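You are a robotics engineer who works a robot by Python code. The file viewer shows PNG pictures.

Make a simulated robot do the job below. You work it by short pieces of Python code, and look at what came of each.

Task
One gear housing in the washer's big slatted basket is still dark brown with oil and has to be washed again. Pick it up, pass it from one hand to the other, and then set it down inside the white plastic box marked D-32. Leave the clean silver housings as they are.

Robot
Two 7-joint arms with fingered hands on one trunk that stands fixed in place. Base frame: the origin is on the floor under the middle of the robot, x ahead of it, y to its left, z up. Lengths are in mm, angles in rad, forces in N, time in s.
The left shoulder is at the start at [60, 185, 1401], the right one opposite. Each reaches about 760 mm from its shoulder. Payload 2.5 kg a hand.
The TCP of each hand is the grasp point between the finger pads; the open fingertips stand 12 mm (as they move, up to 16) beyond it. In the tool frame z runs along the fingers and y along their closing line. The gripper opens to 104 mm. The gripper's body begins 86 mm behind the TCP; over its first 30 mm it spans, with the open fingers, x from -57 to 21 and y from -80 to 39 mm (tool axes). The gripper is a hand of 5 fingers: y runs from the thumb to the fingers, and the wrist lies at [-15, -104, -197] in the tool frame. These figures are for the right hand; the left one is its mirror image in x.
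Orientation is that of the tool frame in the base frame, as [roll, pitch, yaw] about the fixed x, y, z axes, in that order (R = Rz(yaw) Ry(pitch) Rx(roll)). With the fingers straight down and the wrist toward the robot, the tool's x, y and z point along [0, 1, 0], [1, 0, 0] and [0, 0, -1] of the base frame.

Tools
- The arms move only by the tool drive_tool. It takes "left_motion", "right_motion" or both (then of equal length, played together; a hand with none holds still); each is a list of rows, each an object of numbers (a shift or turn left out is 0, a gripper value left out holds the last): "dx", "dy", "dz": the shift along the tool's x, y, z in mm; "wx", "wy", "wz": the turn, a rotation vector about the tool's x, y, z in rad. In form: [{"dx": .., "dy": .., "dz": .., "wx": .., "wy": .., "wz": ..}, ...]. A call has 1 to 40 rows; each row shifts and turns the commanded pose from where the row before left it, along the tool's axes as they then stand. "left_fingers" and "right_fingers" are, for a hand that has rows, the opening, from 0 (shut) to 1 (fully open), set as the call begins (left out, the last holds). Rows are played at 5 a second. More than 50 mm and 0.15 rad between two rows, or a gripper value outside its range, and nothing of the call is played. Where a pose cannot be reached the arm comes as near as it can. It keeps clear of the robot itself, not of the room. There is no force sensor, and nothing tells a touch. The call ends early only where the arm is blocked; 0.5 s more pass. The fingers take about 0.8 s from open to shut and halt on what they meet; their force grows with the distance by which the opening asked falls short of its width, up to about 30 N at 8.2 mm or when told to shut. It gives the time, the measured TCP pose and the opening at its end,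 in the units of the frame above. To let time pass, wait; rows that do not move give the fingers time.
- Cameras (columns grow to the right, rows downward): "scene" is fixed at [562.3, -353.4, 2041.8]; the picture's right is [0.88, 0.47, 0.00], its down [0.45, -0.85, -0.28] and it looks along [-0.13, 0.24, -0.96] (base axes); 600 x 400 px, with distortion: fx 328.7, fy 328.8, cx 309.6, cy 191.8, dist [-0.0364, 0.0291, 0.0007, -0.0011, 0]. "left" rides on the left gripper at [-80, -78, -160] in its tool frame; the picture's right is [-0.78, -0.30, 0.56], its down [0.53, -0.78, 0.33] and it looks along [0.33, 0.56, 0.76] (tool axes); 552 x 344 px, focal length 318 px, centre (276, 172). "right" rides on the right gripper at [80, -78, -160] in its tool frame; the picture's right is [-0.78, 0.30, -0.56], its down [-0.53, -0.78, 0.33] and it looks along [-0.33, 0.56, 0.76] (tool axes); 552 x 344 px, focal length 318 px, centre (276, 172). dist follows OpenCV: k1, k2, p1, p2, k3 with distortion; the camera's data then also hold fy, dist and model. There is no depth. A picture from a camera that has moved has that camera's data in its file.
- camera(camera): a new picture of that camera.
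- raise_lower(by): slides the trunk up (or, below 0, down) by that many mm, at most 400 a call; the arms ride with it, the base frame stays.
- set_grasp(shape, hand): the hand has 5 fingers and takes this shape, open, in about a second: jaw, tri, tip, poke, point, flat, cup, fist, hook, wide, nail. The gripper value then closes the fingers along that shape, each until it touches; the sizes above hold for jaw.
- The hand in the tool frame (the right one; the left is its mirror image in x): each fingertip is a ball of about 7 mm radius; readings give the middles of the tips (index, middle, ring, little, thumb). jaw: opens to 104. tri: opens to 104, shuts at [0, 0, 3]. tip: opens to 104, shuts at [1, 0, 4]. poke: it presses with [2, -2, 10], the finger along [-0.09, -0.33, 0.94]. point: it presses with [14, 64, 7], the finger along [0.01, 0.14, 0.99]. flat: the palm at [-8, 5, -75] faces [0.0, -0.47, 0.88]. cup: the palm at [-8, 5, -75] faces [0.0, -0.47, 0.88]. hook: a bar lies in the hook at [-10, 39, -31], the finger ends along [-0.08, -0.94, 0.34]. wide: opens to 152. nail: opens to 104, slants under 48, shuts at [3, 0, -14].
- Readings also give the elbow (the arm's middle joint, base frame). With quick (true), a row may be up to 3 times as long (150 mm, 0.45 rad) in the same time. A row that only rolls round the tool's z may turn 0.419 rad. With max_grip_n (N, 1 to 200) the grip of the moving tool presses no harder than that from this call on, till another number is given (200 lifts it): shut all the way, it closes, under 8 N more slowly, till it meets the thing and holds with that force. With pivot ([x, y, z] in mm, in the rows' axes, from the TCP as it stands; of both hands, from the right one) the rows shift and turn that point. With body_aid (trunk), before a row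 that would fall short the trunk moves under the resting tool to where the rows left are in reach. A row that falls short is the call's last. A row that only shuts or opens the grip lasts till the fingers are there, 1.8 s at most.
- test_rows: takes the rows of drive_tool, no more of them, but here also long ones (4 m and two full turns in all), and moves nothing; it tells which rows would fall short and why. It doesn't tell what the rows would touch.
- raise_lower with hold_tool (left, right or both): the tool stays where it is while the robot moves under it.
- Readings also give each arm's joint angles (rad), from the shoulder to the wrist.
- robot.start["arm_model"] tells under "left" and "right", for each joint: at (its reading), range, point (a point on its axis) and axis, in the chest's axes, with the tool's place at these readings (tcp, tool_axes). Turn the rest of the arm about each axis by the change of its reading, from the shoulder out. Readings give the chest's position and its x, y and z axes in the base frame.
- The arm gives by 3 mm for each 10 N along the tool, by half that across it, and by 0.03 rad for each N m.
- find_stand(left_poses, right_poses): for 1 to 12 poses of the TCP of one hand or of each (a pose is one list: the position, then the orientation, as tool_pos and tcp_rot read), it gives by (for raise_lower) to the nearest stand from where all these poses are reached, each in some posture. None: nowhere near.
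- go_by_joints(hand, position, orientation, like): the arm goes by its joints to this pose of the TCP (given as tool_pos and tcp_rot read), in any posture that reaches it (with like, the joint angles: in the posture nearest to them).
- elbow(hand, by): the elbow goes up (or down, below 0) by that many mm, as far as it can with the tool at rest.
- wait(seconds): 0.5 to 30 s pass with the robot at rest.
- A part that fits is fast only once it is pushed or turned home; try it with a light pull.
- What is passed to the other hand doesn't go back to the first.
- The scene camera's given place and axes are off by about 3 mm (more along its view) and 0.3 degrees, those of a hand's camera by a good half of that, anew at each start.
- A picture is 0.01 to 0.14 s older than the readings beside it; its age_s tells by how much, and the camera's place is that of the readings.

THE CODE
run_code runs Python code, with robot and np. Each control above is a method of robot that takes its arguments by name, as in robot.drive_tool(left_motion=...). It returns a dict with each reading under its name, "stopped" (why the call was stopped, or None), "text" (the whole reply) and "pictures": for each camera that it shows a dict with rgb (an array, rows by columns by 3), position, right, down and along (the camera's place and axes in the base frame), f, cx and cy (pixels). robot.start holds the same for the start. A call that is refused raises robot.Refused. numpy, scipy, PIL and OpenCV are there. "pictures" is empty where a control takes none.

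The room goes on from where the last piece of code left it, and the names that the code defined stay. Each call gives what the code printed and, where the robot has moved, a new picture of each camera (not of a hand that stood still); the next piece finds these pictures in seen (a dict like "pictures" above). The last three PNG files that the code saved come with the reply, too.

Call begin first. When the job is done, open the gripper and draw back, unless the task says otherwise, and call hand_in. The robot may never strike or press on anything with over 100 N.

Request:
begin()

```text
The code runs in /workdir/runs/start0.
clock: 0.0
left_tool_pos: [362.6, 254.3, 1302.2]
left_tcp_rot: [3.141, 0.0, 1.571]
left_width: 103.7
left_shape: jaw
left_fingertips: [[-6.3, 58.5, 3.2], [11.3, 58.6, 4.4], [28.8, 60.6, -0.3], [43.4, 56.7, -19.1], [-0.1, -59.4, 2.2]]
left_joint angles: [0.735, 1.319, -0.169, 2.372, 1.34, -1.696, 0.819]
left_elbow: [120.5, 446.8, 1361.9]
right_tool_pos: [494.6, -118.6, 1289.7]
right_tcp_rot: [3.14, 0.0, 1.571]
right_width: 103.7
right_shape: jaw
right_fingertips: [[6.7, 57.8, 3.2], [-10.7, 58.8, 3.1], [-27.4, 59.1, -0.2], [-43.1, 57.3, -18.5], [-0.1, -59.2, 2.3]]
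right_joint angles: [1.297, 0.62, -0.89, 1.876, -2.246, 1.789, -2.218]
right_elbow: [285.2, -329.0, 1351.0]
trunk travel left (down, up): [-796.0, 144.0]
chest position: [-0.7, 0.7, 1399.8]
chest axes: [[1.0, 0.0, 0.0], [0.0, 1.0, 0.0], [0.0, 0.0, 1.0]]
at 0 s; pictures: scene, right, left
```

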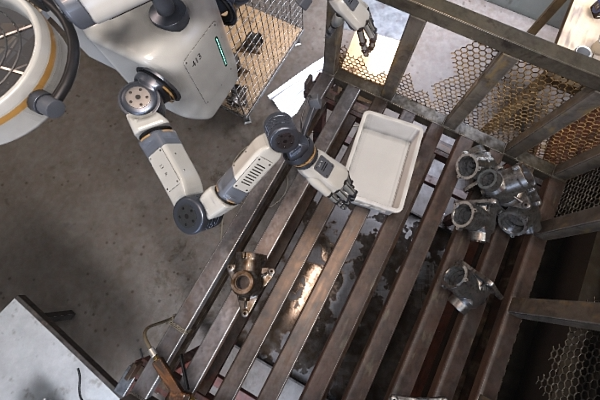

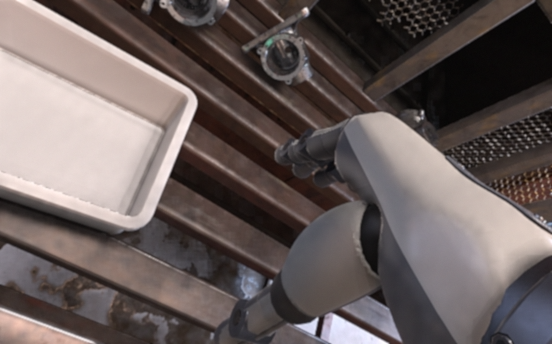

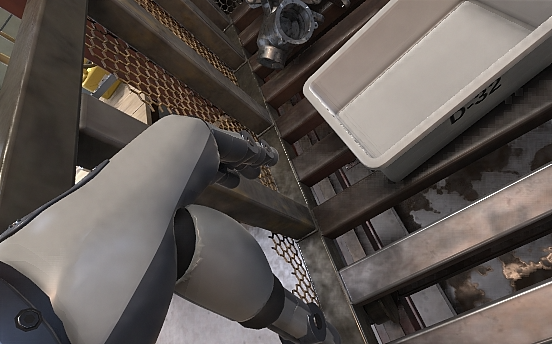

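```python
import json, cv2
from PIL import Image
np.set_printoptions(precision=3, suppress=True, linewidth=150)
s=robot.start
for k,v in s.items():
    if k not in('pictures','text'): print(k, v)
for k,p in s['pictures'].items():
    print(k, {a:b for a,b in p.items() if a!='rgb'})
im=s['pictures']['scene']['rgb']
Image.fromarray(im).resize((1800,1200),Image.LANCZOS).save('sc.png')
Image.fromarray(im[230:330,200:300]).resize((900,900),Image.BICUBIC).save('sc2.png')
```

```text
stopped None
clock 0.0
left_tool_pos [362.6, 254.3, 1302.2]
left_tcp_rot [3.141, 0.0, 1.571]
left_width 103.7
left_shape jaw
left_fingertips [[-6.3, 58.5, 3.2], [11.3, 58.6, 4.4], [28.8, 60.6, -0.3], [43.4, 56.7, -19.1], [-0.1, -59.4, 2.2]]
left_joint angles [0.735, 1.319, -0.169, 2.372, 1.34, -1.696, 0.819]
left_elbow [120.5, 446.8, 1361.9]
right_tool_pos [494.6, -118.6, 1289.7]
right_tcp_rot [3.14, 0.0, 1.571]
right_width 103.7
right_shape jaw
right_fingertips [[6.7, 57.8, 3.2], [-10.7, 58.8, 3.1], [-27.4, 59.1, -0.2], [-43.1, 57.3, -18.5], [-0.1, -59.2, 2.3]]
right_joint angles [1.297, 0.62, -0.89, 1.876, -2.246, 1.789, -2.218]
right_elbow [285.2, -329.0, 1351.0]
trunk travel left (down, up) [-796.0, 144.0]
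chest position [-0.7, 0.7, 1399.8]
chest axes [[1.0, 0.0, 0.0], [0.0, 1.0, 0.0], [0.0, 0.0, 1.0]]
arm_model {'left': {'at': [0.73461, 1.31912, -0.17, 2.3712, 1.33989, -1.69646, 0.81873], 'range': [[-1.15192, 2.96706], [-0.40143, 2.56563], [-2.56563, 2.56563], [0.03491, 2.51327], [-2.86234, 2.86234], [-2.00713, 2.00713], [-3.00197, 3.00197]], 'point': [[60.0, 126.2, 0.0], [60.0, 185.0, 0.0], [73.5, 263.4, -15.0], [121.9, 445.6, -39.1], [175.1, 398.3, 8.3], [257.4, 270.2, 98.1], [290.5, 270.2, 54.2]], 'axis': [[0.0, -1.0, 0.0], [0.7421, 0.0, 0.6703], [-0.1669, -0.9685, 0.1848], [0.5143, -0.2454, -0.8218], [-0.466, 0.7244, -0.508], [-0.5832, -0.6833, -0.4394], [-0.6017, 0.0, 0.7987]], 'slides': [False, False, False, False, False, False, False], 'tcp': [361.9, 255.2, -99.1], 'tool_axes': [[-0.0002, 1.0, -0.0001], [1.0, 0.0002, -0.0001], [-0.0001, -0.0001, -1.0]]}, 'right': {'at': [1.29678, 0.61977, -0.89047, 1.8771, -2.24624, 1.78896, -2.21814], 'range': [[-1.15192, 2.96706], [-0.40143, 2.56563], [-2.56563, 2.56563], [0.03491, 2.51327], [-2.86234, 2.86234], [-2.00713, 2.00713], [-3.00197, 3.00197]], 'point': [[60.0, -126.2, 0.0], [60.0, -185.0, 0.0], [123.5, -232.1, -17.8], [283.7, -329.2, -49.8], [330.6, -271.7, -7.2], [390.8, -134.0, 86.0], [423.9, -134.0, 42.1]], 'axis': [[0.0, -1.0, 0.0], [-0.2706, 0.0, -0.9627], [0.7837, -0.5808, -0.2203], [-0.1414, -0.5121, 0.8472], [0.3404, 0.7785, 0.5274], [-0.6371, 0.6035, -0.4796], [0.6015, 0.0001, -0.7989]], 'slides': [False, False, False, False, False, False, False], 'tcp': [495.2, -119.0, -111.3], 'tool_axes': [[0.0004, 1.0, 0.0005], [1.0, -0.0004, -0.0004], [-0.0004, 0.0005, -1.0]]}}
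scene {'position': array([ 562.3, -353.4, 2041.8]), 'right': array([0.885, 0.466, 0.   ]), 'down': array([ 0.448, -0.85 , -0.277]), 'along': array([-0.129,  0.245, -0.961]), 'f': 328.7, 'cx': 309.6, 'cy': 191.8, 'fy': 328.8, 'dist': array([-0.036,  0.029,  0.001, -0.001,  0.   ]), 'model': 'radial', 'age_s': 0.041}
right {'position': array([ 416.5,  -40.8, 1448.8]), 'right': array([ 0.297, -0.776,  0.557]), 'down': array([-0.776, -0.535, -0.333]), 'along': array([ 0.556, -0.334, -0.761]), 'f': 318.4, 'cx': 276.0, 'cy': 172.0, 'age_s': 0.023}
left {'position': array([ 284.7,  174.7, 1460.9]), 'right': array([-0.296, -0.776, -0.557]), 'down': array([-0.778,  0.534, -0.332]), 'along': array([ 0.555,  0.335, -0.761]), 'f': 318.4, 'cx': 276.0, 'cy': 172.0, 'age_s': 0.052}
at 0 s; pictures: sc.png, sc2.png
```

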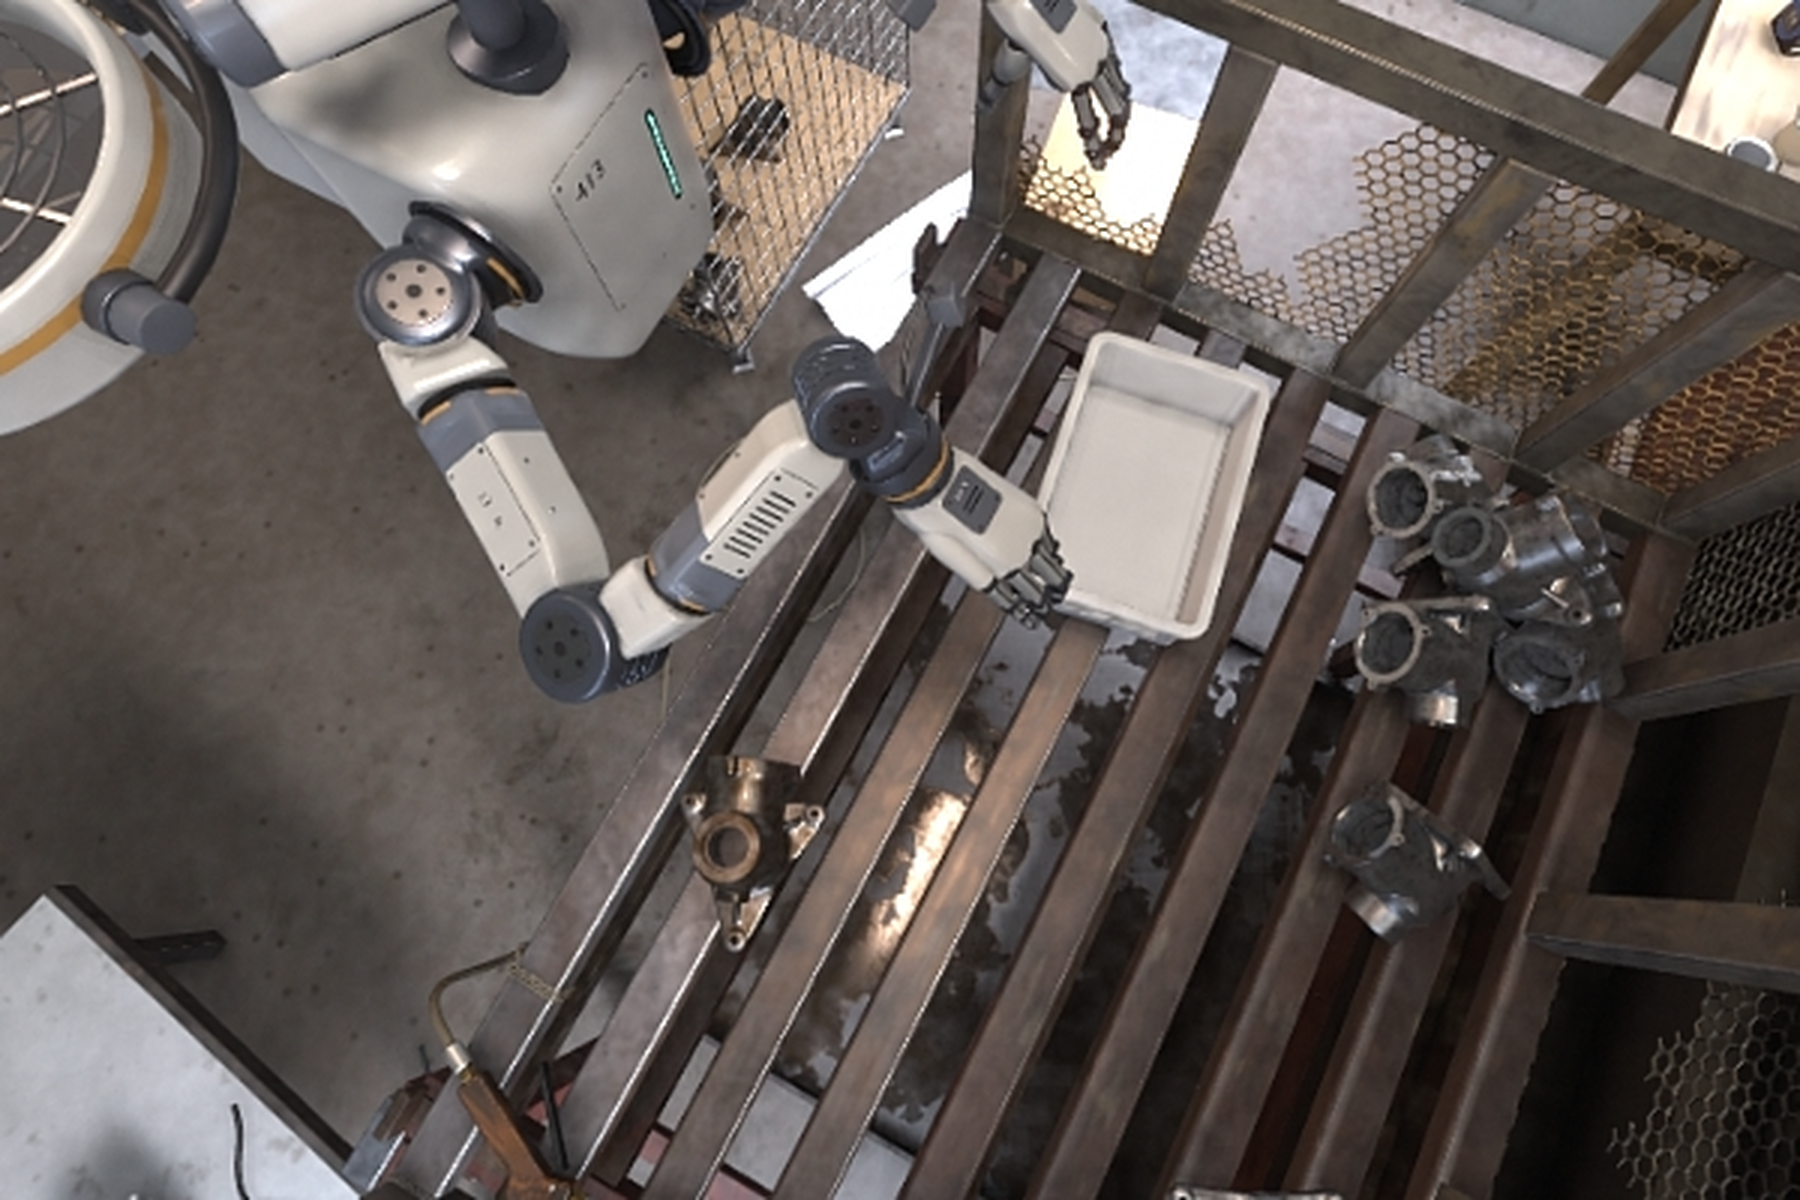

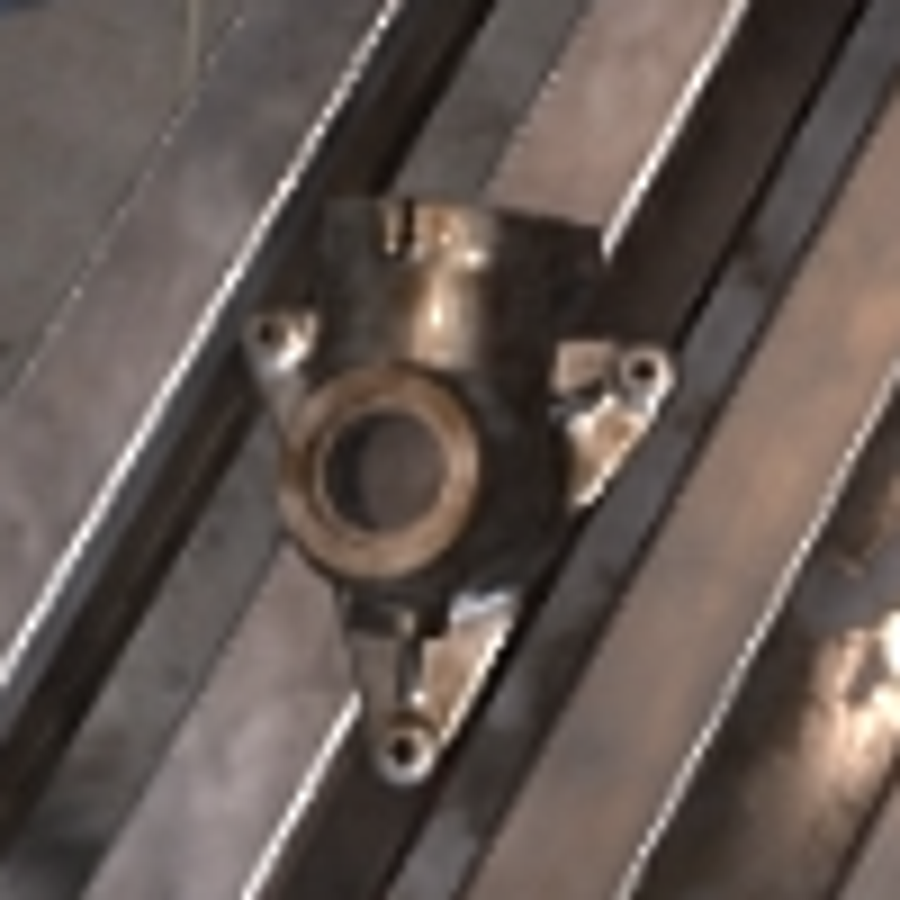

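```python
from scipy.spatial.transform import Rotation as Rot
def ray(p,u,v):
    if 'dist' in p:
        K=np.array([[p['f'],0,p['cx']],[0,p['fy'],p['cy']],[0,0,1]])
        x,y=cv2.undistortPoints(np.array([[[u,v]]],float),K,np.array(p['dist']))[0,0]
    else:
        x,y=(u-p['cx'])/p['f'],(v-p['cy'])/p['f']
    d=np.array(p['along'])+x*np.array(p['right'])+y*np.array(p['down'])
    return np.array(p['position'],float),d/np.linalg.norm(d)
def onz(p,u,v,z):
    o,d=ray(p,u,v); return o+d*(z-o[2])/d[2]
def proj(p,X):
    X=np.atleast_2d(X)-p['position']
    c=np.stack([X@p['right'],X@p['down'],X@p['along']],1)
    if 'dist' in p:
        K=np.array([[p['f'],0,p['cx']],[0,p['fy'],p['cy']],[0,0,1]])
        return cv2.projectPoints(c,np.zeros(3),np.zeros(3),K,np.array(p['dist']))[0][:,0]
    return np.stack([p['cx']+p['f']*c[:,0]/c[:,2],p['cy']+p['f']*c[:,1]/c[:,2]],1)
def tri(*obs):
    A=np.zeros((3,3));b=np.zeros(3);rs=[]
    for p,u,v in obs:
        o,d=ray(p,u,v);M=np.eye(3)-np.outer(d,d);A+=M;b+=M@o;rs.append((o,M))
    X=np.linalg.solve(A,b)
    return X,[round(float(np.linalg.norm(M@(X-o))),1) for o,M in rs]
def crop(p,x0,y0,x1,y1,name,k=None,grid=10,gamma=1.0):
    from PIL import ImageDraw
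    if k is None: k=max(1,int(min(1200/(x1-x0),1000/(y1-y0))))
    a=p['rgb'][y0:y1,x0:x1]
    a=(255*(a/255.)**gamma).astype(np.uint8)
    im=Image.fromarray(a).resize(((x1-x0)*k,(y1-y0)*k),Image.BICUBIC)
    d=ImageDraw.Draw(im)
    if grid:
        for x in range((x0+grid-1)//grid*grid,x1,grid):
            X=(x-x0+.5)*k; d.line([X,0,X,8],fill='yellow'); d.text((X+2,8),str(x),fill='yellow')
            for y in range((y0+grid-1)//grid*grid,y1,grid):
                Y=(y-y0+.5)*k; d.ellipse([X-1,Y-1,X+1,Y+1],fill='cyan')
        for y in range((y0+grid-1)//grid*grid,y1,grid):
            Y=(y-y0+.5)*k; d.line([0,Y,8,Y],fill='yellow'); d.text((10,Y-5),str(y),fill='yellow')
    im.save(name)
P0=s['pictures']
print(tri((P0['scene'],401,212),(P0['right'],194,95)))
print(tri((P0['scene'],424,126),(P0['left'],305,87)))
print(tri((P0['scene'],365,111),(P0['left'],373,166)))
crop(P0['right'],0,0,330,260,'a.png',grid=20)
crop(P0['left'],230,0,552,220,'b.png',grid=20)
crop(P0['scene'],330,90,560,330,'c.png',grid=20)
```

```text
(array([ 702.663,  -42.126, 1096.131]), [0.7, 0.7])
(array([ 653.507,  240.176, 1103.776]), [6.3, 6.3])
(array([ 468.65 ,  208.   , 1104.248]), [1.2, 1.2])
at 0 s; pictures: a.png, b.png, c.png
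```

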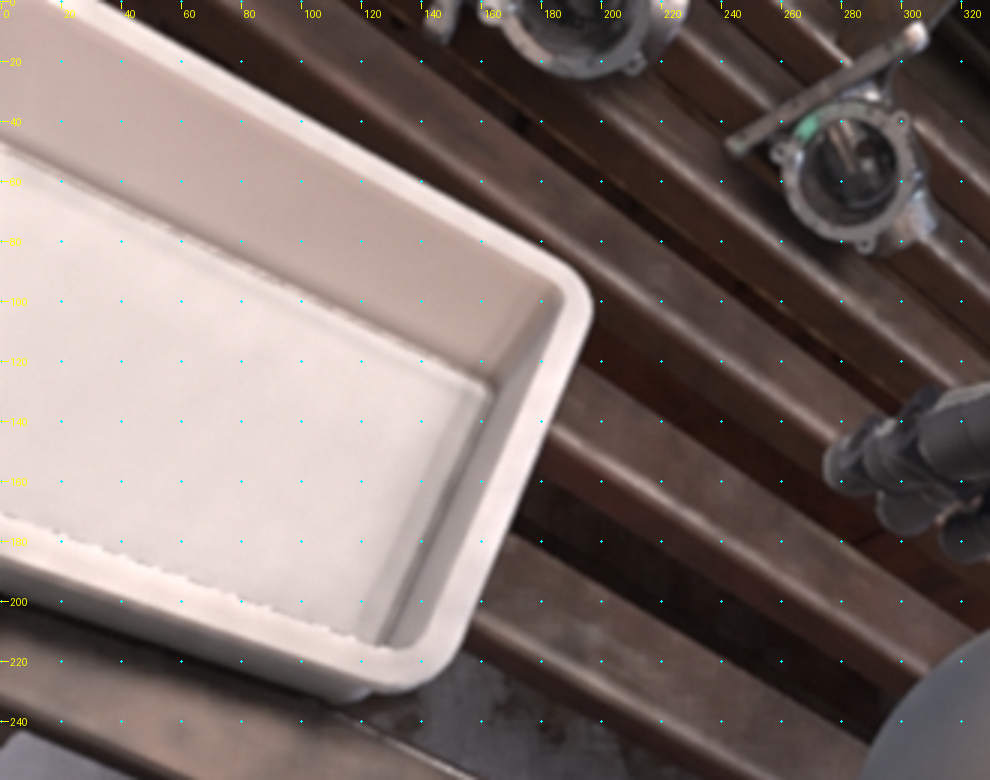

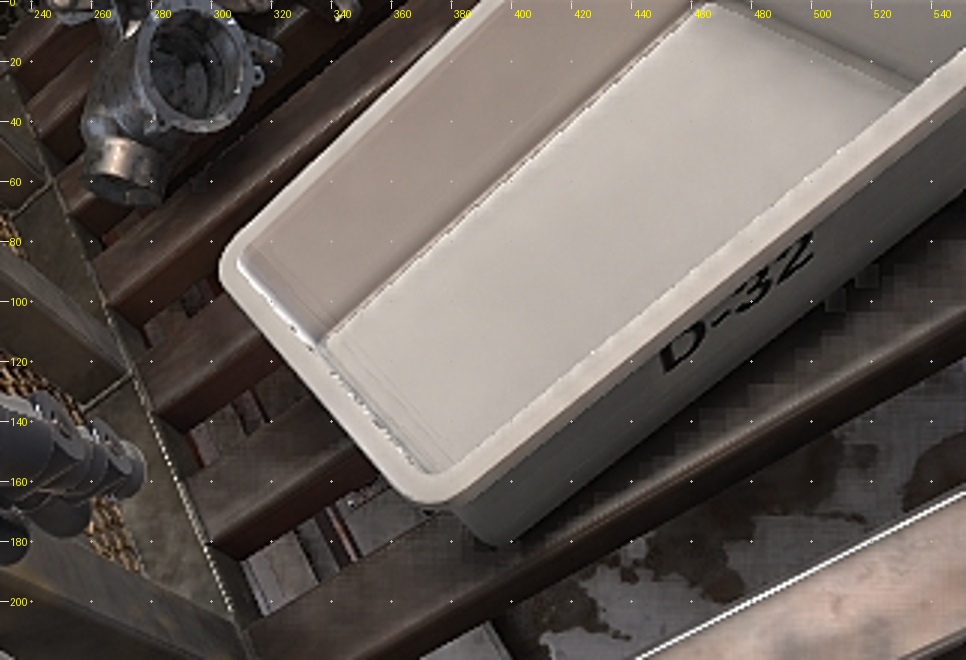

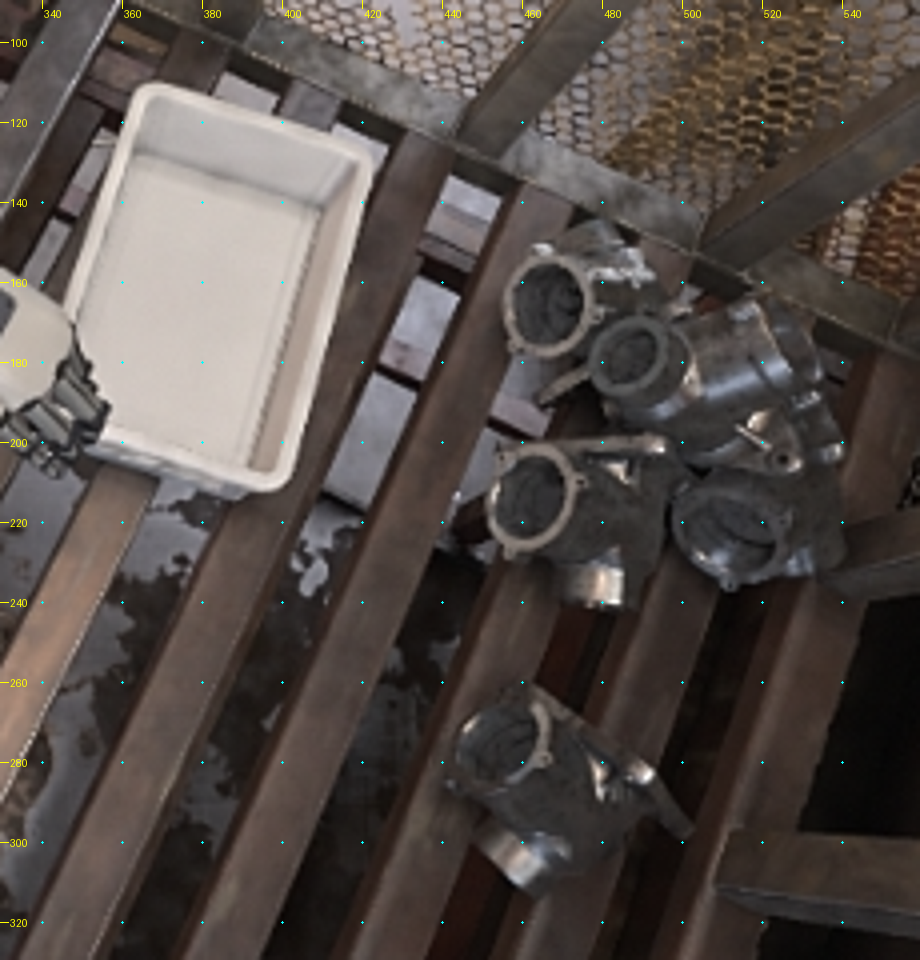

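```python
print(tri((P0['right'],163,128),(P0['left'],464,0)))
print(tri((P0['scene'],410,141),(P0['left'],335,114)))
for z in (1000,1020,1040):
    print(z,[onz(P0['scene'],200+u/9-.5,230+v/9-.5,z) for u,v in [(268,332),(643,370),(402,750)]])
for z in (1080,1110,1140):
    print(z,[onz(P0['scene'],200+u/9-.5,230+v/9-.5,z) for u,v in [(378,470),(280,470),(478,470),(460,205)]])
for u,v in [(365,111),(424,126),(401,212)]: print(onz(P0['scene'],u,v,1100))
print(onz(P0['right'],140,228,1100))
# top-down orthographic view
def ortho(p,z,x0,x1,y0,y1,name,k=1.0):
    from PIL import ImageDraw
    W=int((y1-y0)*k);H=int((x1-x0)*k)
    ys=y1-np.arange(W)/k; xs=x1-np.arange(H)/k
    Y,X=np.meshgrid(ys,xs)
    uv=proj(p,np.stack([X.ravel(),Y.ravel(),np.full(X.size,z)],1)).astype(np.float32)
    o=cv2.remap(p['rgb'],uv[:,0].reshape(H,W),uv[:,1].reshape(H,W),cv2.INTER_CUBIC)
    im=Image.fromarray(o);d=ImageDraw.Draw(im)
    st=100 if (x1-x0)>500 else 20
    for x in range(int(np.ceil(x0/st)*st),int(x1),st):
        d.text((2,(x1-x)*k-5),str(x),fill='yellow')
        for y in range(int(np.ceil(y0/st)*st),int(y1),st):
            a,b=(y1-y)*k,(x1-x)*k; d.ellipse([a-1.5,b-1.5,a+1.5,b+1.5],fill='cyan')
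    for y in range(int(np.ceil(y0/st)*st),int(y1),st): d.text(((y1-y)*k-10,2),str(y),fill='yellow')
    im.save(name)
ortho(P0['scene'],1020,0,1200,-900,600,'o.png',0.9)
```

```text
(array([690.371, -33.391, 999.869]), [0.7, 0.7])
(array([ 643.505,  228.214, 1012.647]), [1.3, 1.3])
1000 [array([ 314.256, -417.24 , 1000.   ]), array([ 434.962, -367.801, 1000.   ]), array([ 425.031, -512.729, 1000.   ])]
1020 [array([ 319.018, -416.015, 1020.   ]), array([ 437.407, -367.525, 1020.   ]), array([ 427.666, -509.67 , 1020.   ])]
1040 [array([ 323.779, -414.789, 1040.   ]), array([ 439.851, -367.249, 1040.   ]), array([ 430.301, -506.612, 1040.   ])]
1080 [array([ 386.197, -432.409, 1080.   ]), array([ 358.911, -446.88 , 1080.   ]), array([ 414.02 , -417.666, 1080.   ]), array([ 367.055, -349.184, 1080.   ])]
1110 [array([ 391.689, -429.945, 1110.   ]), array([ 365.255, -443.965, 1110.   ]), array([ 418.645, -415.662, 1110.   ]), array([ 373.145, -349.315, 1110.   ])]
1140 [array([ 397.182, -427.48 , 1140.   ]), array([ 371.599, -441.049, 1140.   ]), array([ 423.27 , -413.657, 1140.   ]), array([ 379.235, -349.447, 1140.   ])]
[ 467.562  209.4   1100.   ]
[ 656.672  249.475 1100.   ]
[ 702.404  -42.77  1100.   ]
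[ 513.135  -72.615 1100.   ]
at 0 s; pictures: o.png
```

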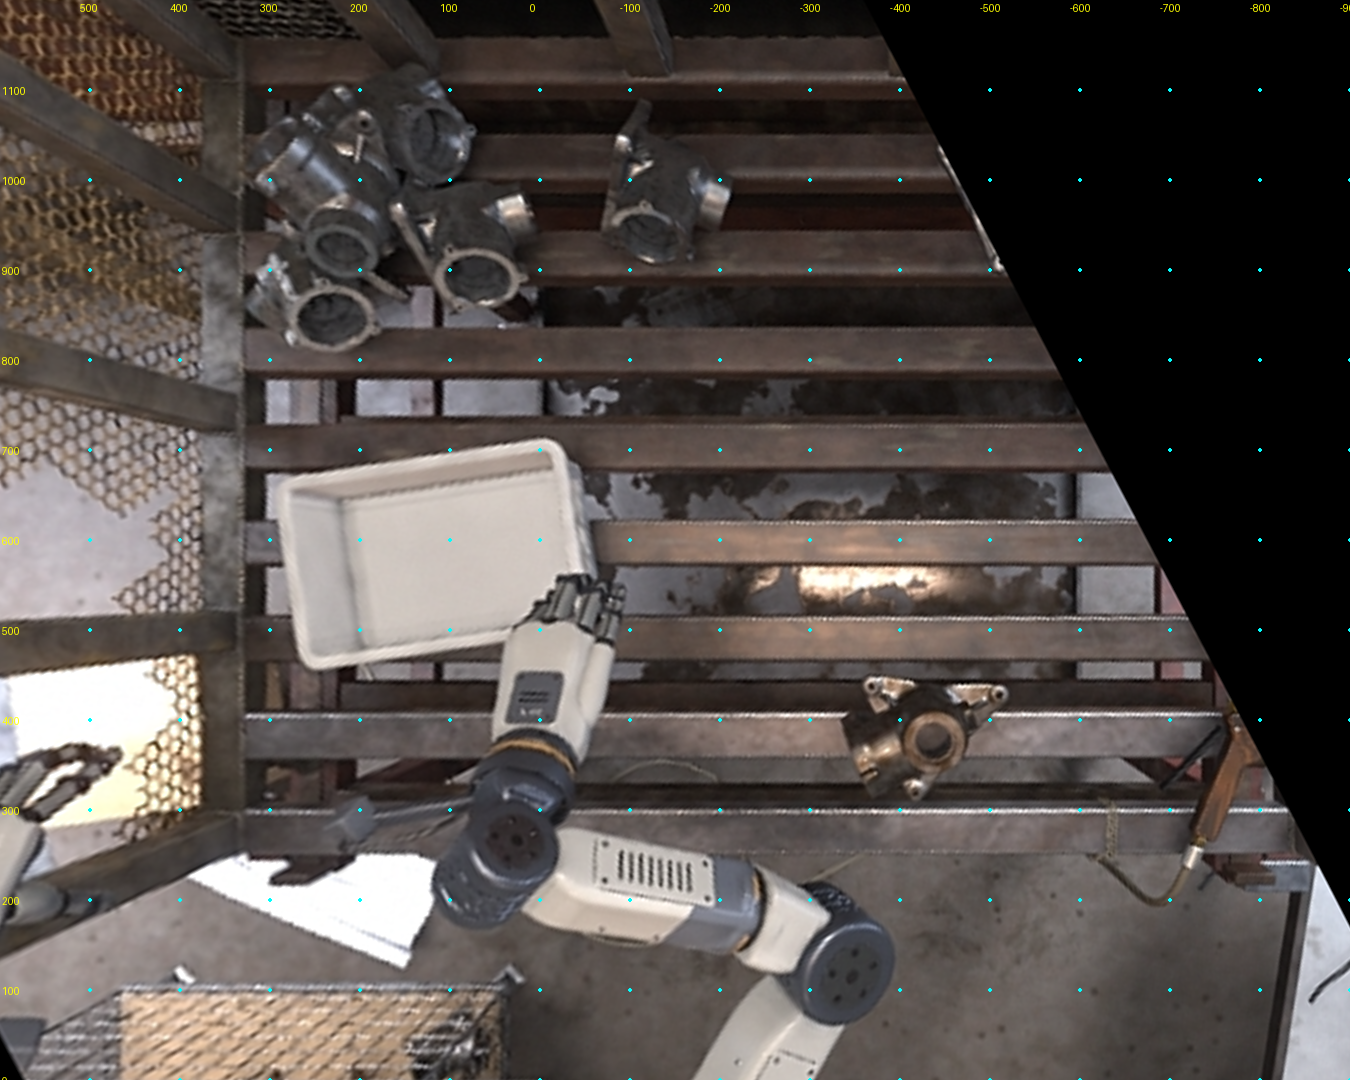

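```python
def Rof(rpy): return Rot.from_euler('xyz',rpy).as_matrix()
def rpyof(R): return Rot.from_matrix(R).as_euler('xyz')
last=dict(robot.start)
def upd(r):
    global last
    for k,v in r.items():
        if k not in ('pictures',): last[k]=v
    return r
def pose(h): return np.array(last[h+'_tool_pos'],float),Rof(last[h+'_tcp_rot'])
def mkrows(p0,R0,p1,R1,step=30,astep=0.1,n=None):
    rv=Rot.from_matrix(R0.T@R1).as_rotvec()
    if n is None: n=int(max(1,np.ceil(np.linalg.norm(p1-p0)/step),np.ceil(np.linalg.norm(rv)/astep)))
    rows=[];R=R0.copy();dR=Rot.from_rotvec(rv/n).as_matrix()
    for i in range(n):
        d=R.T@((p1-p0)/n)
        rows.append(dict(dx=float(d[0]),dy=float(d[1]),dz=float(d[2]),wx=float(rv[0]/n),wy=float(rv[1]/n),wz=float(rv[2]/n)))
        R=R@dR
    return rows
def show(h,r=None):
    print(h,'pos',last[h+'_tool_pos'],'rot',last[h+'_tcp_rot'],'w',last[h+'_width'],'q',last[h+'_joint angles'],'elb',last[h+'_elbow'],'stopped',last['stopped'],'t',last['clock'])
def move(h,p1=None,R1=None,step=30,astep=0.1,test=False,**kw):
    p0,R0=pose(h)
    p1=p0 if p1 is None else np.array(p1,float); R1=R0 if R1 is None else R1
    rows=mkrows(p0,R0,p1,R1,step,astep)
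    if test:
        r=robot.test_rows(**{h+'_motion':rows}); print(r['text']); return r
    for i in range(0,len(rows),40):
        r=upd(robot.drive_tool(**{h+'_motion':rows[i:i+40]},**kw))
        if r['stopped']: print(r['text']); break
    show(h); return r
def Rz(a): return Rot.from_euler('z',a).as_matrix()
def Ry(a): return Rot.from_euler('y',a).as_matrix()
def Rx(a): return Rot.from_euler('x',a).as_matrix()
RD=np.array([[0,1,0],[1,0,0],[0,0,-1.]]).T
def cam(c): return robot.camera(camera=c)['pictures'][c]
# left wall's top rail
for u,v in [(1270/3,60/3),(1780/3,270/3),(1300/3,0)]:
    o,d=ray(P0['scene'],u,v); print(o+d*(335-o[1])/d[1])
move('right',[350,-470,1290],RD,test=True)
```

```text
[ 517.424  335.    1388.006]
[ 939.698  335.    1387.471]
[ 520.549  335.    1448.533]
right hand would fall short: row 12, 13 (row 12: joint 7 at its end (1 is at the shoulder); short by 19.0 mm and 0.0 rad; another posture of the arm reaches the last pose; with body_aid the robot looks for a place from which the rows are in reach)
right fingertips at the last pose, as now bent (base frame): [[409.0, -464.0, 1286.0], [410.0, -481.0, 1285.0], [410.0, -498.0, 1289.0], [408.0, -513.0, 1308.0], [292.0, -470.0, 1288.0]]
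at 0 s; pictures: scene
```

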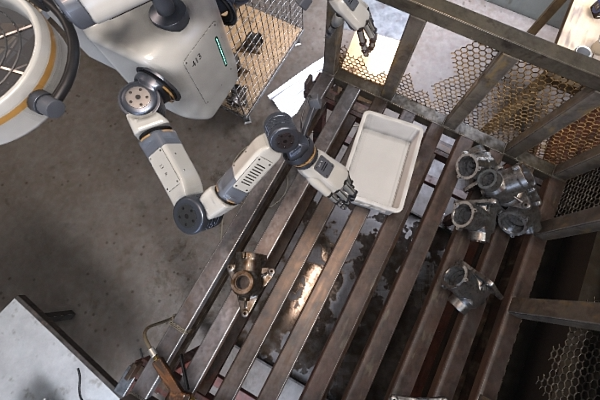

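```python
from scipy.optimize import least_squares
AM=robot.start['arm_model']
def fk(h,q,cz=None,full=False):
    m=AM[h]; c=np.array(last['chest position'],float)
    if cz is not None: c=np.array([c[0],c[1],cz])
    R=np.eye(3);t=np.zeros(3);pts=[]
    for i in range(7):
        p=np.array(m['point'][i]);a=np.array(m['axis'][i]);a=a/np.linalg.norm(a)
        pts.append(R@p+t+c)
        Ri=Rot.from_rotvec(a*(q[i]-m['at'][i])).as_matrix()
        t=t+R@(p-Ri@p);R=R@Ri
    P=R@np.array(m['tcp'])+t+c; RR=R@np.array(m['tool_axes']).T
    return (P,RR,np.array(pts)) if full else (P,RR)
def ik(h,p,R,q0,cz=None,w=0.002,marg=0.05):
    rg=np.array(AM[h]['range']);lo,hi=rg[:,0]+marg,rg[:,1]-marg
    q0=np.clip(q0,lo+1e-4,hi-1e-4)
    def f(q):
        P,RR=fk(h,q,cz); return np.r_[(P-p)/200,Rot.from_matrix(R.T@RR).as_rotvec(),w*(q-q0)]
    r=least_squares(f,q0,bounds=(lo,hi),max_nfev=60)
    return r.x,np.linalg.norm(r.fun[:6])
def iks(h,p,R,n=14,cz=None,seed=0):
    rg=np.array(AM[h]['range']);rs=np.random.RandomState(seed);out=[]
    for i in range(n):
        q,e=ik(h,np.array(p,float),R,rg[:,0]+(rg[:,1]-rg[:,0])*(0.15+0.7*rs.rand(7)),cz)
        if e<0.003:
            pts=fk(h,q,cz,True)[2]; out.append((min((q-rg[:,0]).min(),(rg[:,1]-q).min()),q,pts[3],pts[5]))
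    out.sort(key=lambda a:-a[0]); return out
import time
t=time.time()
for o in iks('right',[350,-470,1290],RD): print(round(o[0],2),o[1],o[2].round(),o[3].round())
print(time.time()-t)
for yaw in (-0.6,-0.3,0.3,0.6):
    print(yaw); move('right',[350,-470,1290],Rz(yaw)@RD,test=True)
```

```text
0.65 [ 1.207  1.914 -1.01   1.782  1.791 -1.111 -0.091] [  -7. -444. 1436.] [ 246. -485. 1487.]
0.51 [ 2.164  0.11   1.685  1.782 -1.496 -1.476 -1.898] [ 281. -234. 1547.] [ 246. -485. 1487.]
0.18 [ 0.242  2.389 -0.76   1.782 -0.35   0.568  2.437] [  28. -379. 1586.] [ 246. -485. 1487.]
0.15 [ 0.14   1.072  0.786  1.782  1.178 -1.86  -0.154] [  90. -428. 1286.] [ 246. -485. 1487.]
0.07 [2.894 0.39  2.179 1.782 0.861 0.725 1.513] [ 130. -302. 1633.] [ 246. -485. 1487.]
0.07 [ 0.251  1.014  0.758  1.782  1.102 -1.935 -0.191] [ 106. -421. 1277.] [ 246. -485. 1487.]
0.05 [ 1.678  0.141  1.328  1.782 -1.078 -1.957 -1.758] [ 322. -242. 1433.] [ 246. -485. 1487.]
0.05 [ 1.678  0.141  1.328  1.782 -1.078 -1.957 -1.758] [ 322. -242. 1433.] [ 246. -485. 1487.]
0.05 [ 0.282  0.997  0.752  1.782  1.078 -1.957 -0.203] [ 111. -418. 1274.] [ 246. -485. 1487.]
0.05 [1.679 0.141 1.328 1.783 2.063 1.957 1.383] [ 322. -241. 1433.] [ 246. -485. 1487.]
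0.05 [ 0.282  0.997  0.752  1.782  1.078 -1.957 -0.203] [ 111. -418. 1274.] [ 246. -485. 1487.]
2.2320187091827393
-0.6
every row is in reach
right fingertips at the last pose, as now bent (base frame): [[401.0, -498.0, 1286.0], [393.0, -513.0, 1285.0], [383.0, -527.0, 1289.0], [373.0, -538.0, 1308.0], [302.0, -437.0, 1288.0]]
-0.3
every row is in reach
right fingertips at the last pose, as now bent (base frame): [[408.0, -482.0, 1286.0], [404.0, -498.0, 1285.0], [399.0, -514.0, 1289.0], [392.0, -528.0, 1308.0], [294.0, -453.0, 1288.0]]
0.3
right hand would fall short: row 9, 10, 11, 12, 13 (row 9: joint 7 at its end (1 is at the shoulder); short by 6.0 mm and 0.0 rad; another posture of the arm reaches the last pose; with body_aid the robot looks for a place from which the rows are in reach)
right fingertips at the last pose, as now bent (base frame): [[404.0, -448.0, 1286.0], [410.0, -464.0, 1285.0], [415.0, -480.0, 1289.0], [417.0, -495.0, 1308.0], [294.0, -488.0, 1288.0]]
0.6
right hand would fall short: row 8, 9, 10, 11, 12, 13 (row 8: joint 7 at its end (1 is at the shoulder); short by 22.0 mm and 0.035 rad; another posture of the arm reaches the last pose; with body_aid the robot looks for a place from which the rows are in reach)
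right fingertips at the last pose, as now bent (base frame): [[395.0, -433.0, 1286.0], [405.0, -446.0, 1285.0], [415.0, -460.0, 1289.0], [421.0, -474.0, 1308.0], [301.0, -503.0, 1288.0]]
at 0 s; pictures: scene
```

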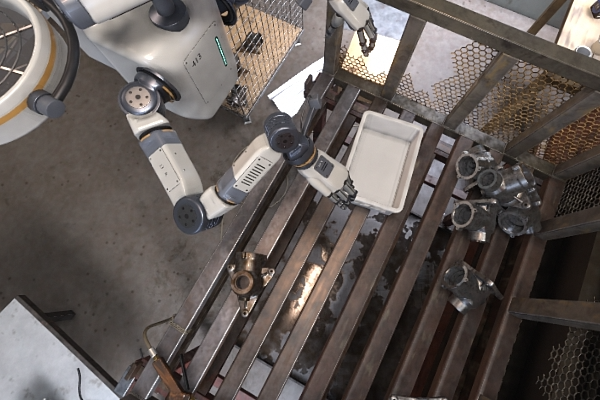

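```python
move('right',[380,-450,1290],Rz(-0.3)@RD)
V=[cam('right')]
crop(V[0],0,60,330,344,'a.png',grid=20)
```

```text
right pos [381.0, -451.1, 1290.5] rot [-3.139, -0.006, 1.273] w 103.7 q [0.929, 1.848, -0.749, 1.89, -1.623, 1.119, -2.67] elb [20.4, -446.0, 1446.6] stopped None t 2.9
at 3 s; pictures: scene, right, a.png
```

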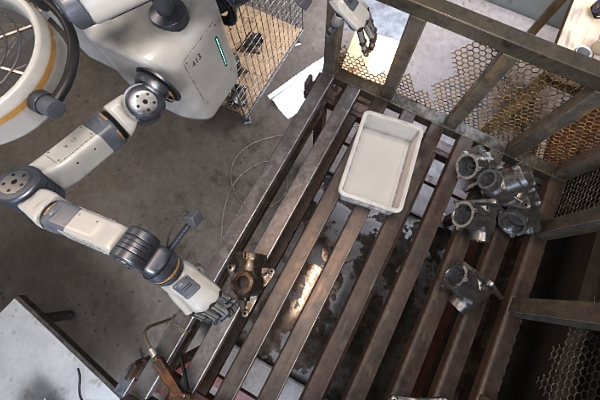

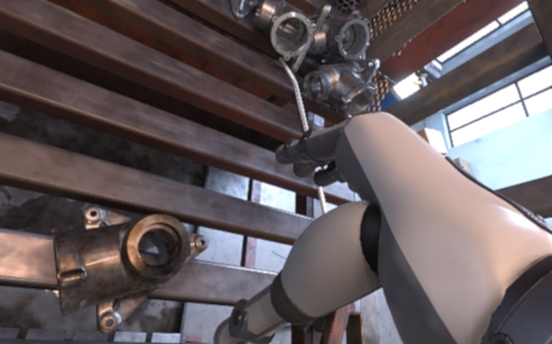

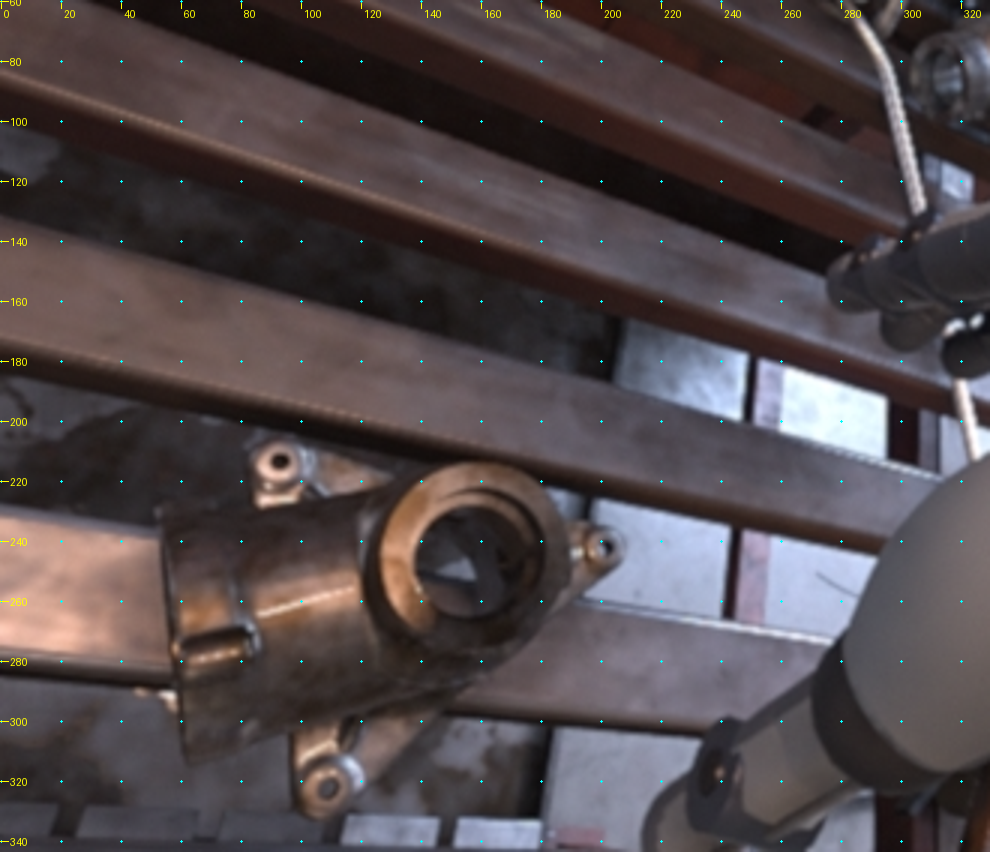

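```python
sc=P0['scene']
def S(u,v): return (sc,200+u/9-.5,230+v/9-.5)
print('ear near',tri(S(268,332),(V[0],109,322.5)))
print('ear far left',tri(S(643,370),(V[0],93,213)))
print('ear right',tri(S(402,750),(V[0],201.5,242)))
print('top',tri(S(378,470),(V[0],158,245)))
move('right',[300,-400,1250],Rz(-0.5)@RD)
V.append(cam('right'))
crop(V[1],40,60,370,344,'a.png',grid=20,gamma=0.8)
```

```text
ear near (array([ 322.606, -414.843, 1034.586]), [0.3, 0.3])
ear far left (array([ 438.061, -367.746, 1025.492]), [0.3, 0.3])
ear right (array([ 428.439, -508.511, 1022.352]), [0.9, 0.9])
top (array([ 394.45 , -428.223, 1123.788]), [0.6, 0.6])
right pos [300.8, -399.4, 1247.9] rot [3.135, 0.001, 1.068] w 103.5 q [1.122, 2.135, -1.07, 2.396, -1.861, 1.058, -2.162] elb [-51.8, -424.4, 1466.9] stopped None t 4.2
at 4 s; pictures: scene, right, a.png
```

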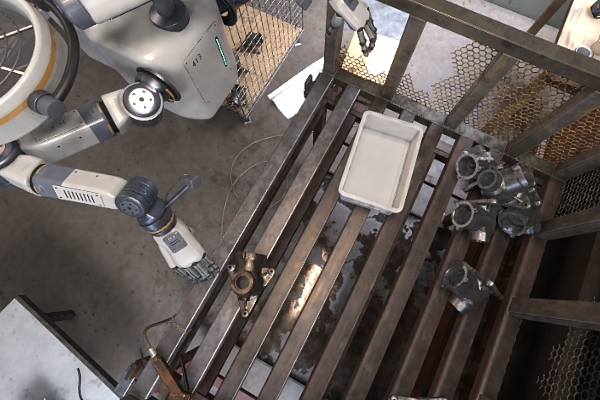

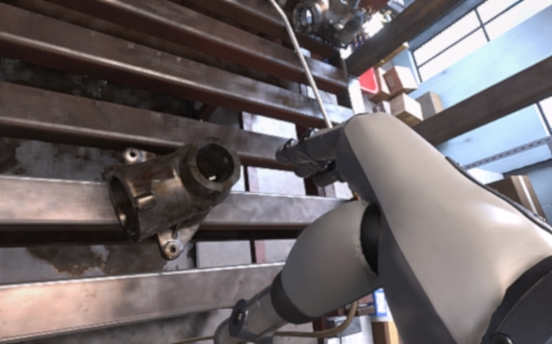

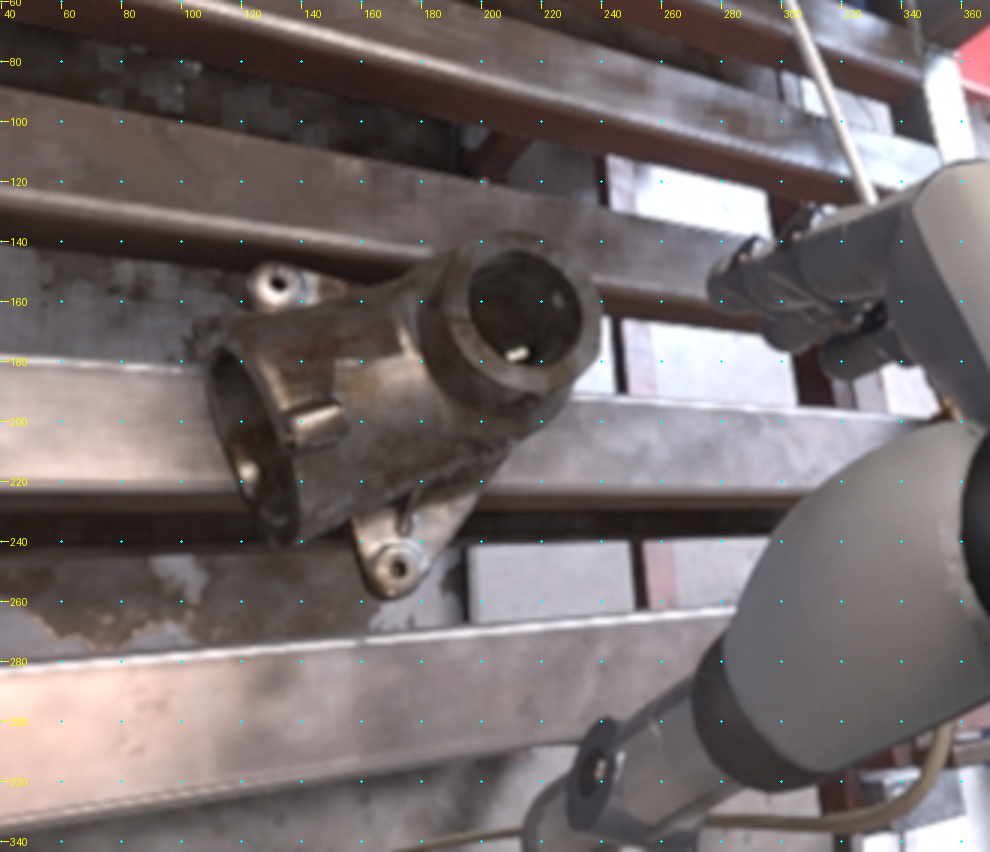

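```python
print('ear near',tri(S(268,332),(V[0],109,322.5),(V[1],172.5,248.5)),tri((V[0],109,322.5),(V[1],172.5,248.5)))
print('ear far left',tri(S(643,370),(V[0],93,213),(V[1],132.5,153.5)),tri((V[0],93,213),(V[1],132.5,153.5)))
print('top',tri(S(378,470),(V[0],158,245),(V[1],214,163)))
print('lug front',tri((V[0],58,277),(V[1],136,204)),'lug back',tri((V[0],85,272),(V[1],154,198)))
crop(V[1],95,125,250,270,'a.png',grid=10,gamma=0.6)
crop(V[0],40,195,220,344,'b.png',grid=10,gamma=0.6)
```

```text
ear near (array([ 321.461, -414.894, 1022.898]), [1.9, 1.7, 2.4]) (array([ 323.083, -417.52 , 1009.148]), [1.1, 1.1])
ear far left (array([ 438.294, -367.045, 1021.578]), [0.8, 1.3, 1.6]) (array([ 442.218, -367.955, 1011.111]), [0.8, 0.8])
top (array([ 394.707, -427.958, 1120.276]), [1.6, 0.8, 1.7])
lug front (array([ 357.116, -355.817, 1090.39 ]), [1.7, 1.7]) lug back (array([ 365.732, -375.447, 1081.441]), [0.5, 0.5])
at 4 s; pictures: a.png, b.png
```

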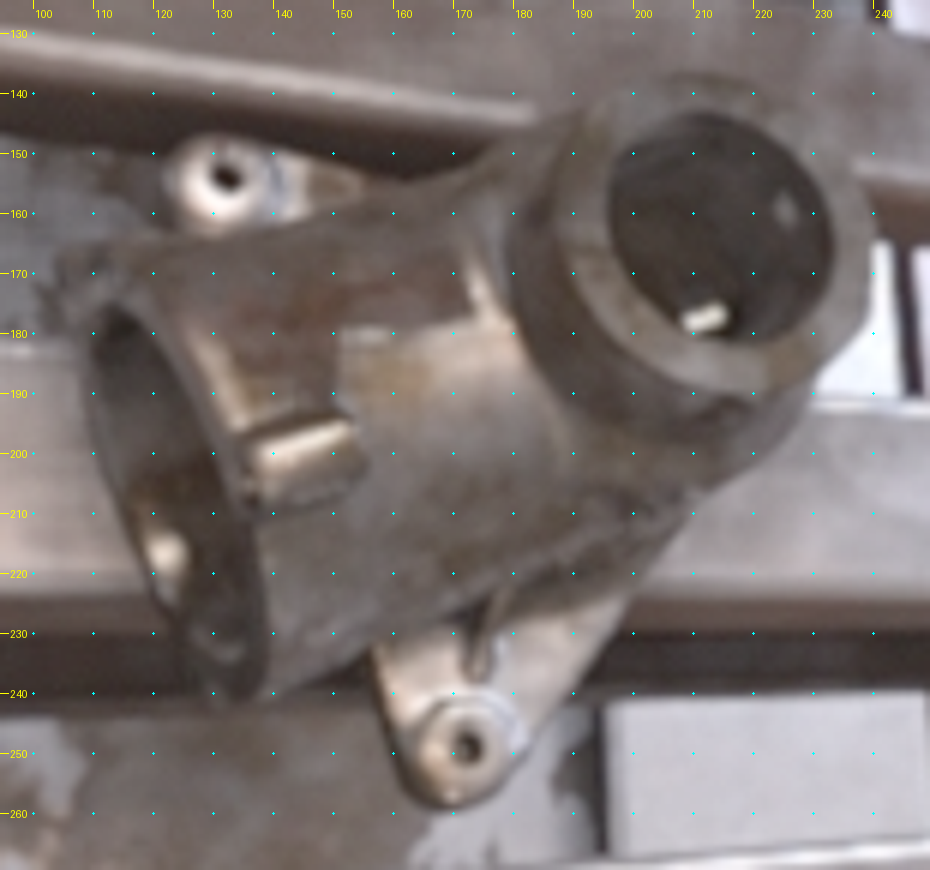

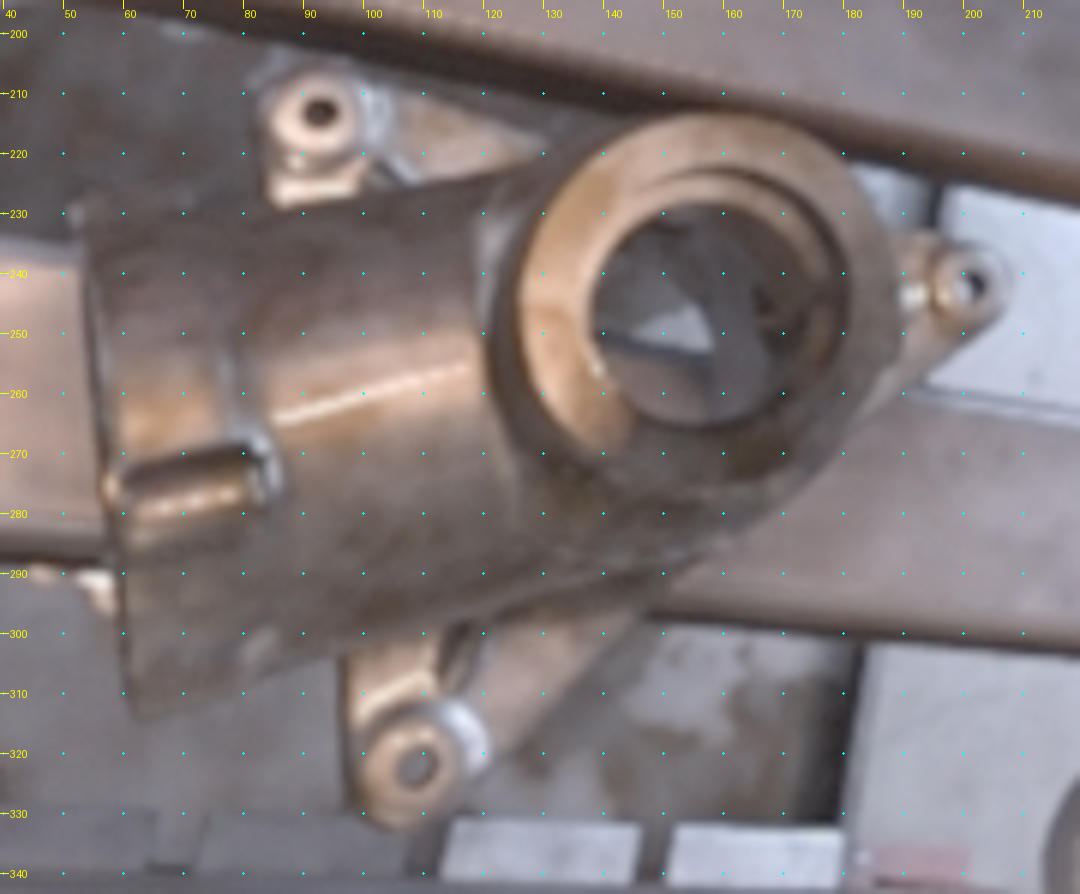

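```python
from PIL import ImageDraw
for uv in [(126,245),(158,213),(190,245),(158,276)]: print(onz(V[0],*uv,1120))
for uv in [(187,160),(211,136.5),(240,165),(217,190)]: print(onz(V[1],*uv,1120))
C0=np.array([395.,-428.5,1000.])
a=np.array([380-428.4,-391+508.5,0]);a/=np.linalg.norm(a);print(a,np.degrees(np.arctan2(a[1],a[0])))
RH=np.array([a,np.cross([0,0,1],a),[0,0,1]]).T   # housing frame: x along the side tube
M=dict(H=120,rb=30,hb=97,rm=40,hm=85,rt=39,zt=52,L=84)
def circ(c,u,v,r,n=48):
    t=np.linspace(0,2*np.pi,n+1)[:,None]; return np.array(c,float)+r*(np.cos(t)*u+np.sin(t)*v)
ex,ey,ez=np.eye(3)
EARS=np.array([[40,63,19],[40,-63,19],[-87,0,19.]])
def model(M):
    L=[circ([0,0,M['H']],ex,ey,M['rb']),circ([0,0,M['hb']],ex,ey,M['rb']),circ([0,0,M['hm']],ex,ey,M['rm']),circ([0,0,12],ex,ey,M['rm']),
       circ([M['L'],0,M['zt']],ey,ez,M['rt']),circ([M['L']-22,0,M['zt']],ey,ez,M['rt'])]
    L+=[circ(e,ex,ey,9,16) for e in EARS]
    return L
def overlay(p,lines,name,box=None,k=None,gamma=0.7,pad=25):
    uv=[proj(p,l) for l in lines]
    H,W=p['rgb'].shape[:2]
    if box is None:
        A=np.vstack(uv); box=[int(max(0,A[:,0].min()-pad)),int(max(0,A[:,1].min()-pad)),int(min(W,A[:,0].max()+pad)),int(min(H,A[:,1].max()+pad))]
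    x0,y0,x1,y1=box
    if k is None: k=max(1,int(min(1100/(x1-x0),900/(y1-y0))))
    crop(p,x0,y0,x1,y1,name,k=k,gamma=gamma,grid=10 if k>4 else 20)
    im=Image.open(name);d=ImageDraw.Draw(im)
    for u in uv: d.line([((x-x0+.5)*k,(y-y0+.5)*k) for x,y in u],fill='lime')
    im.save(name)
def place(L,C,R): return [l@R.T+C for l in L]
overlay(V[0],place(model(M),C0,RH),'a.png');overlay(V[1],place(model(M),C0,RH),'b.png');overlay(sc,place(model(M),C0,RH),'c.png',pad=10)
```

```text
[ 390.387 -399.559 1120.   ]
[ 427.181 -421.646 1120.   ]
[ 400.981 -460.653 1120.   ]
[ 366.502 -434.693 1120.   ]
[ 394.858 -397.344 1120.   ]
[ 425.673 -424.597 1120.   ]
[ 396.409 -457.304 1120.   ]
[ 365.548 -427.931 1120.   ]
[-0.381  0.925  0.   ] 112.38749229792946
at 4 s; pictures: a.png, b.png, c.png
```

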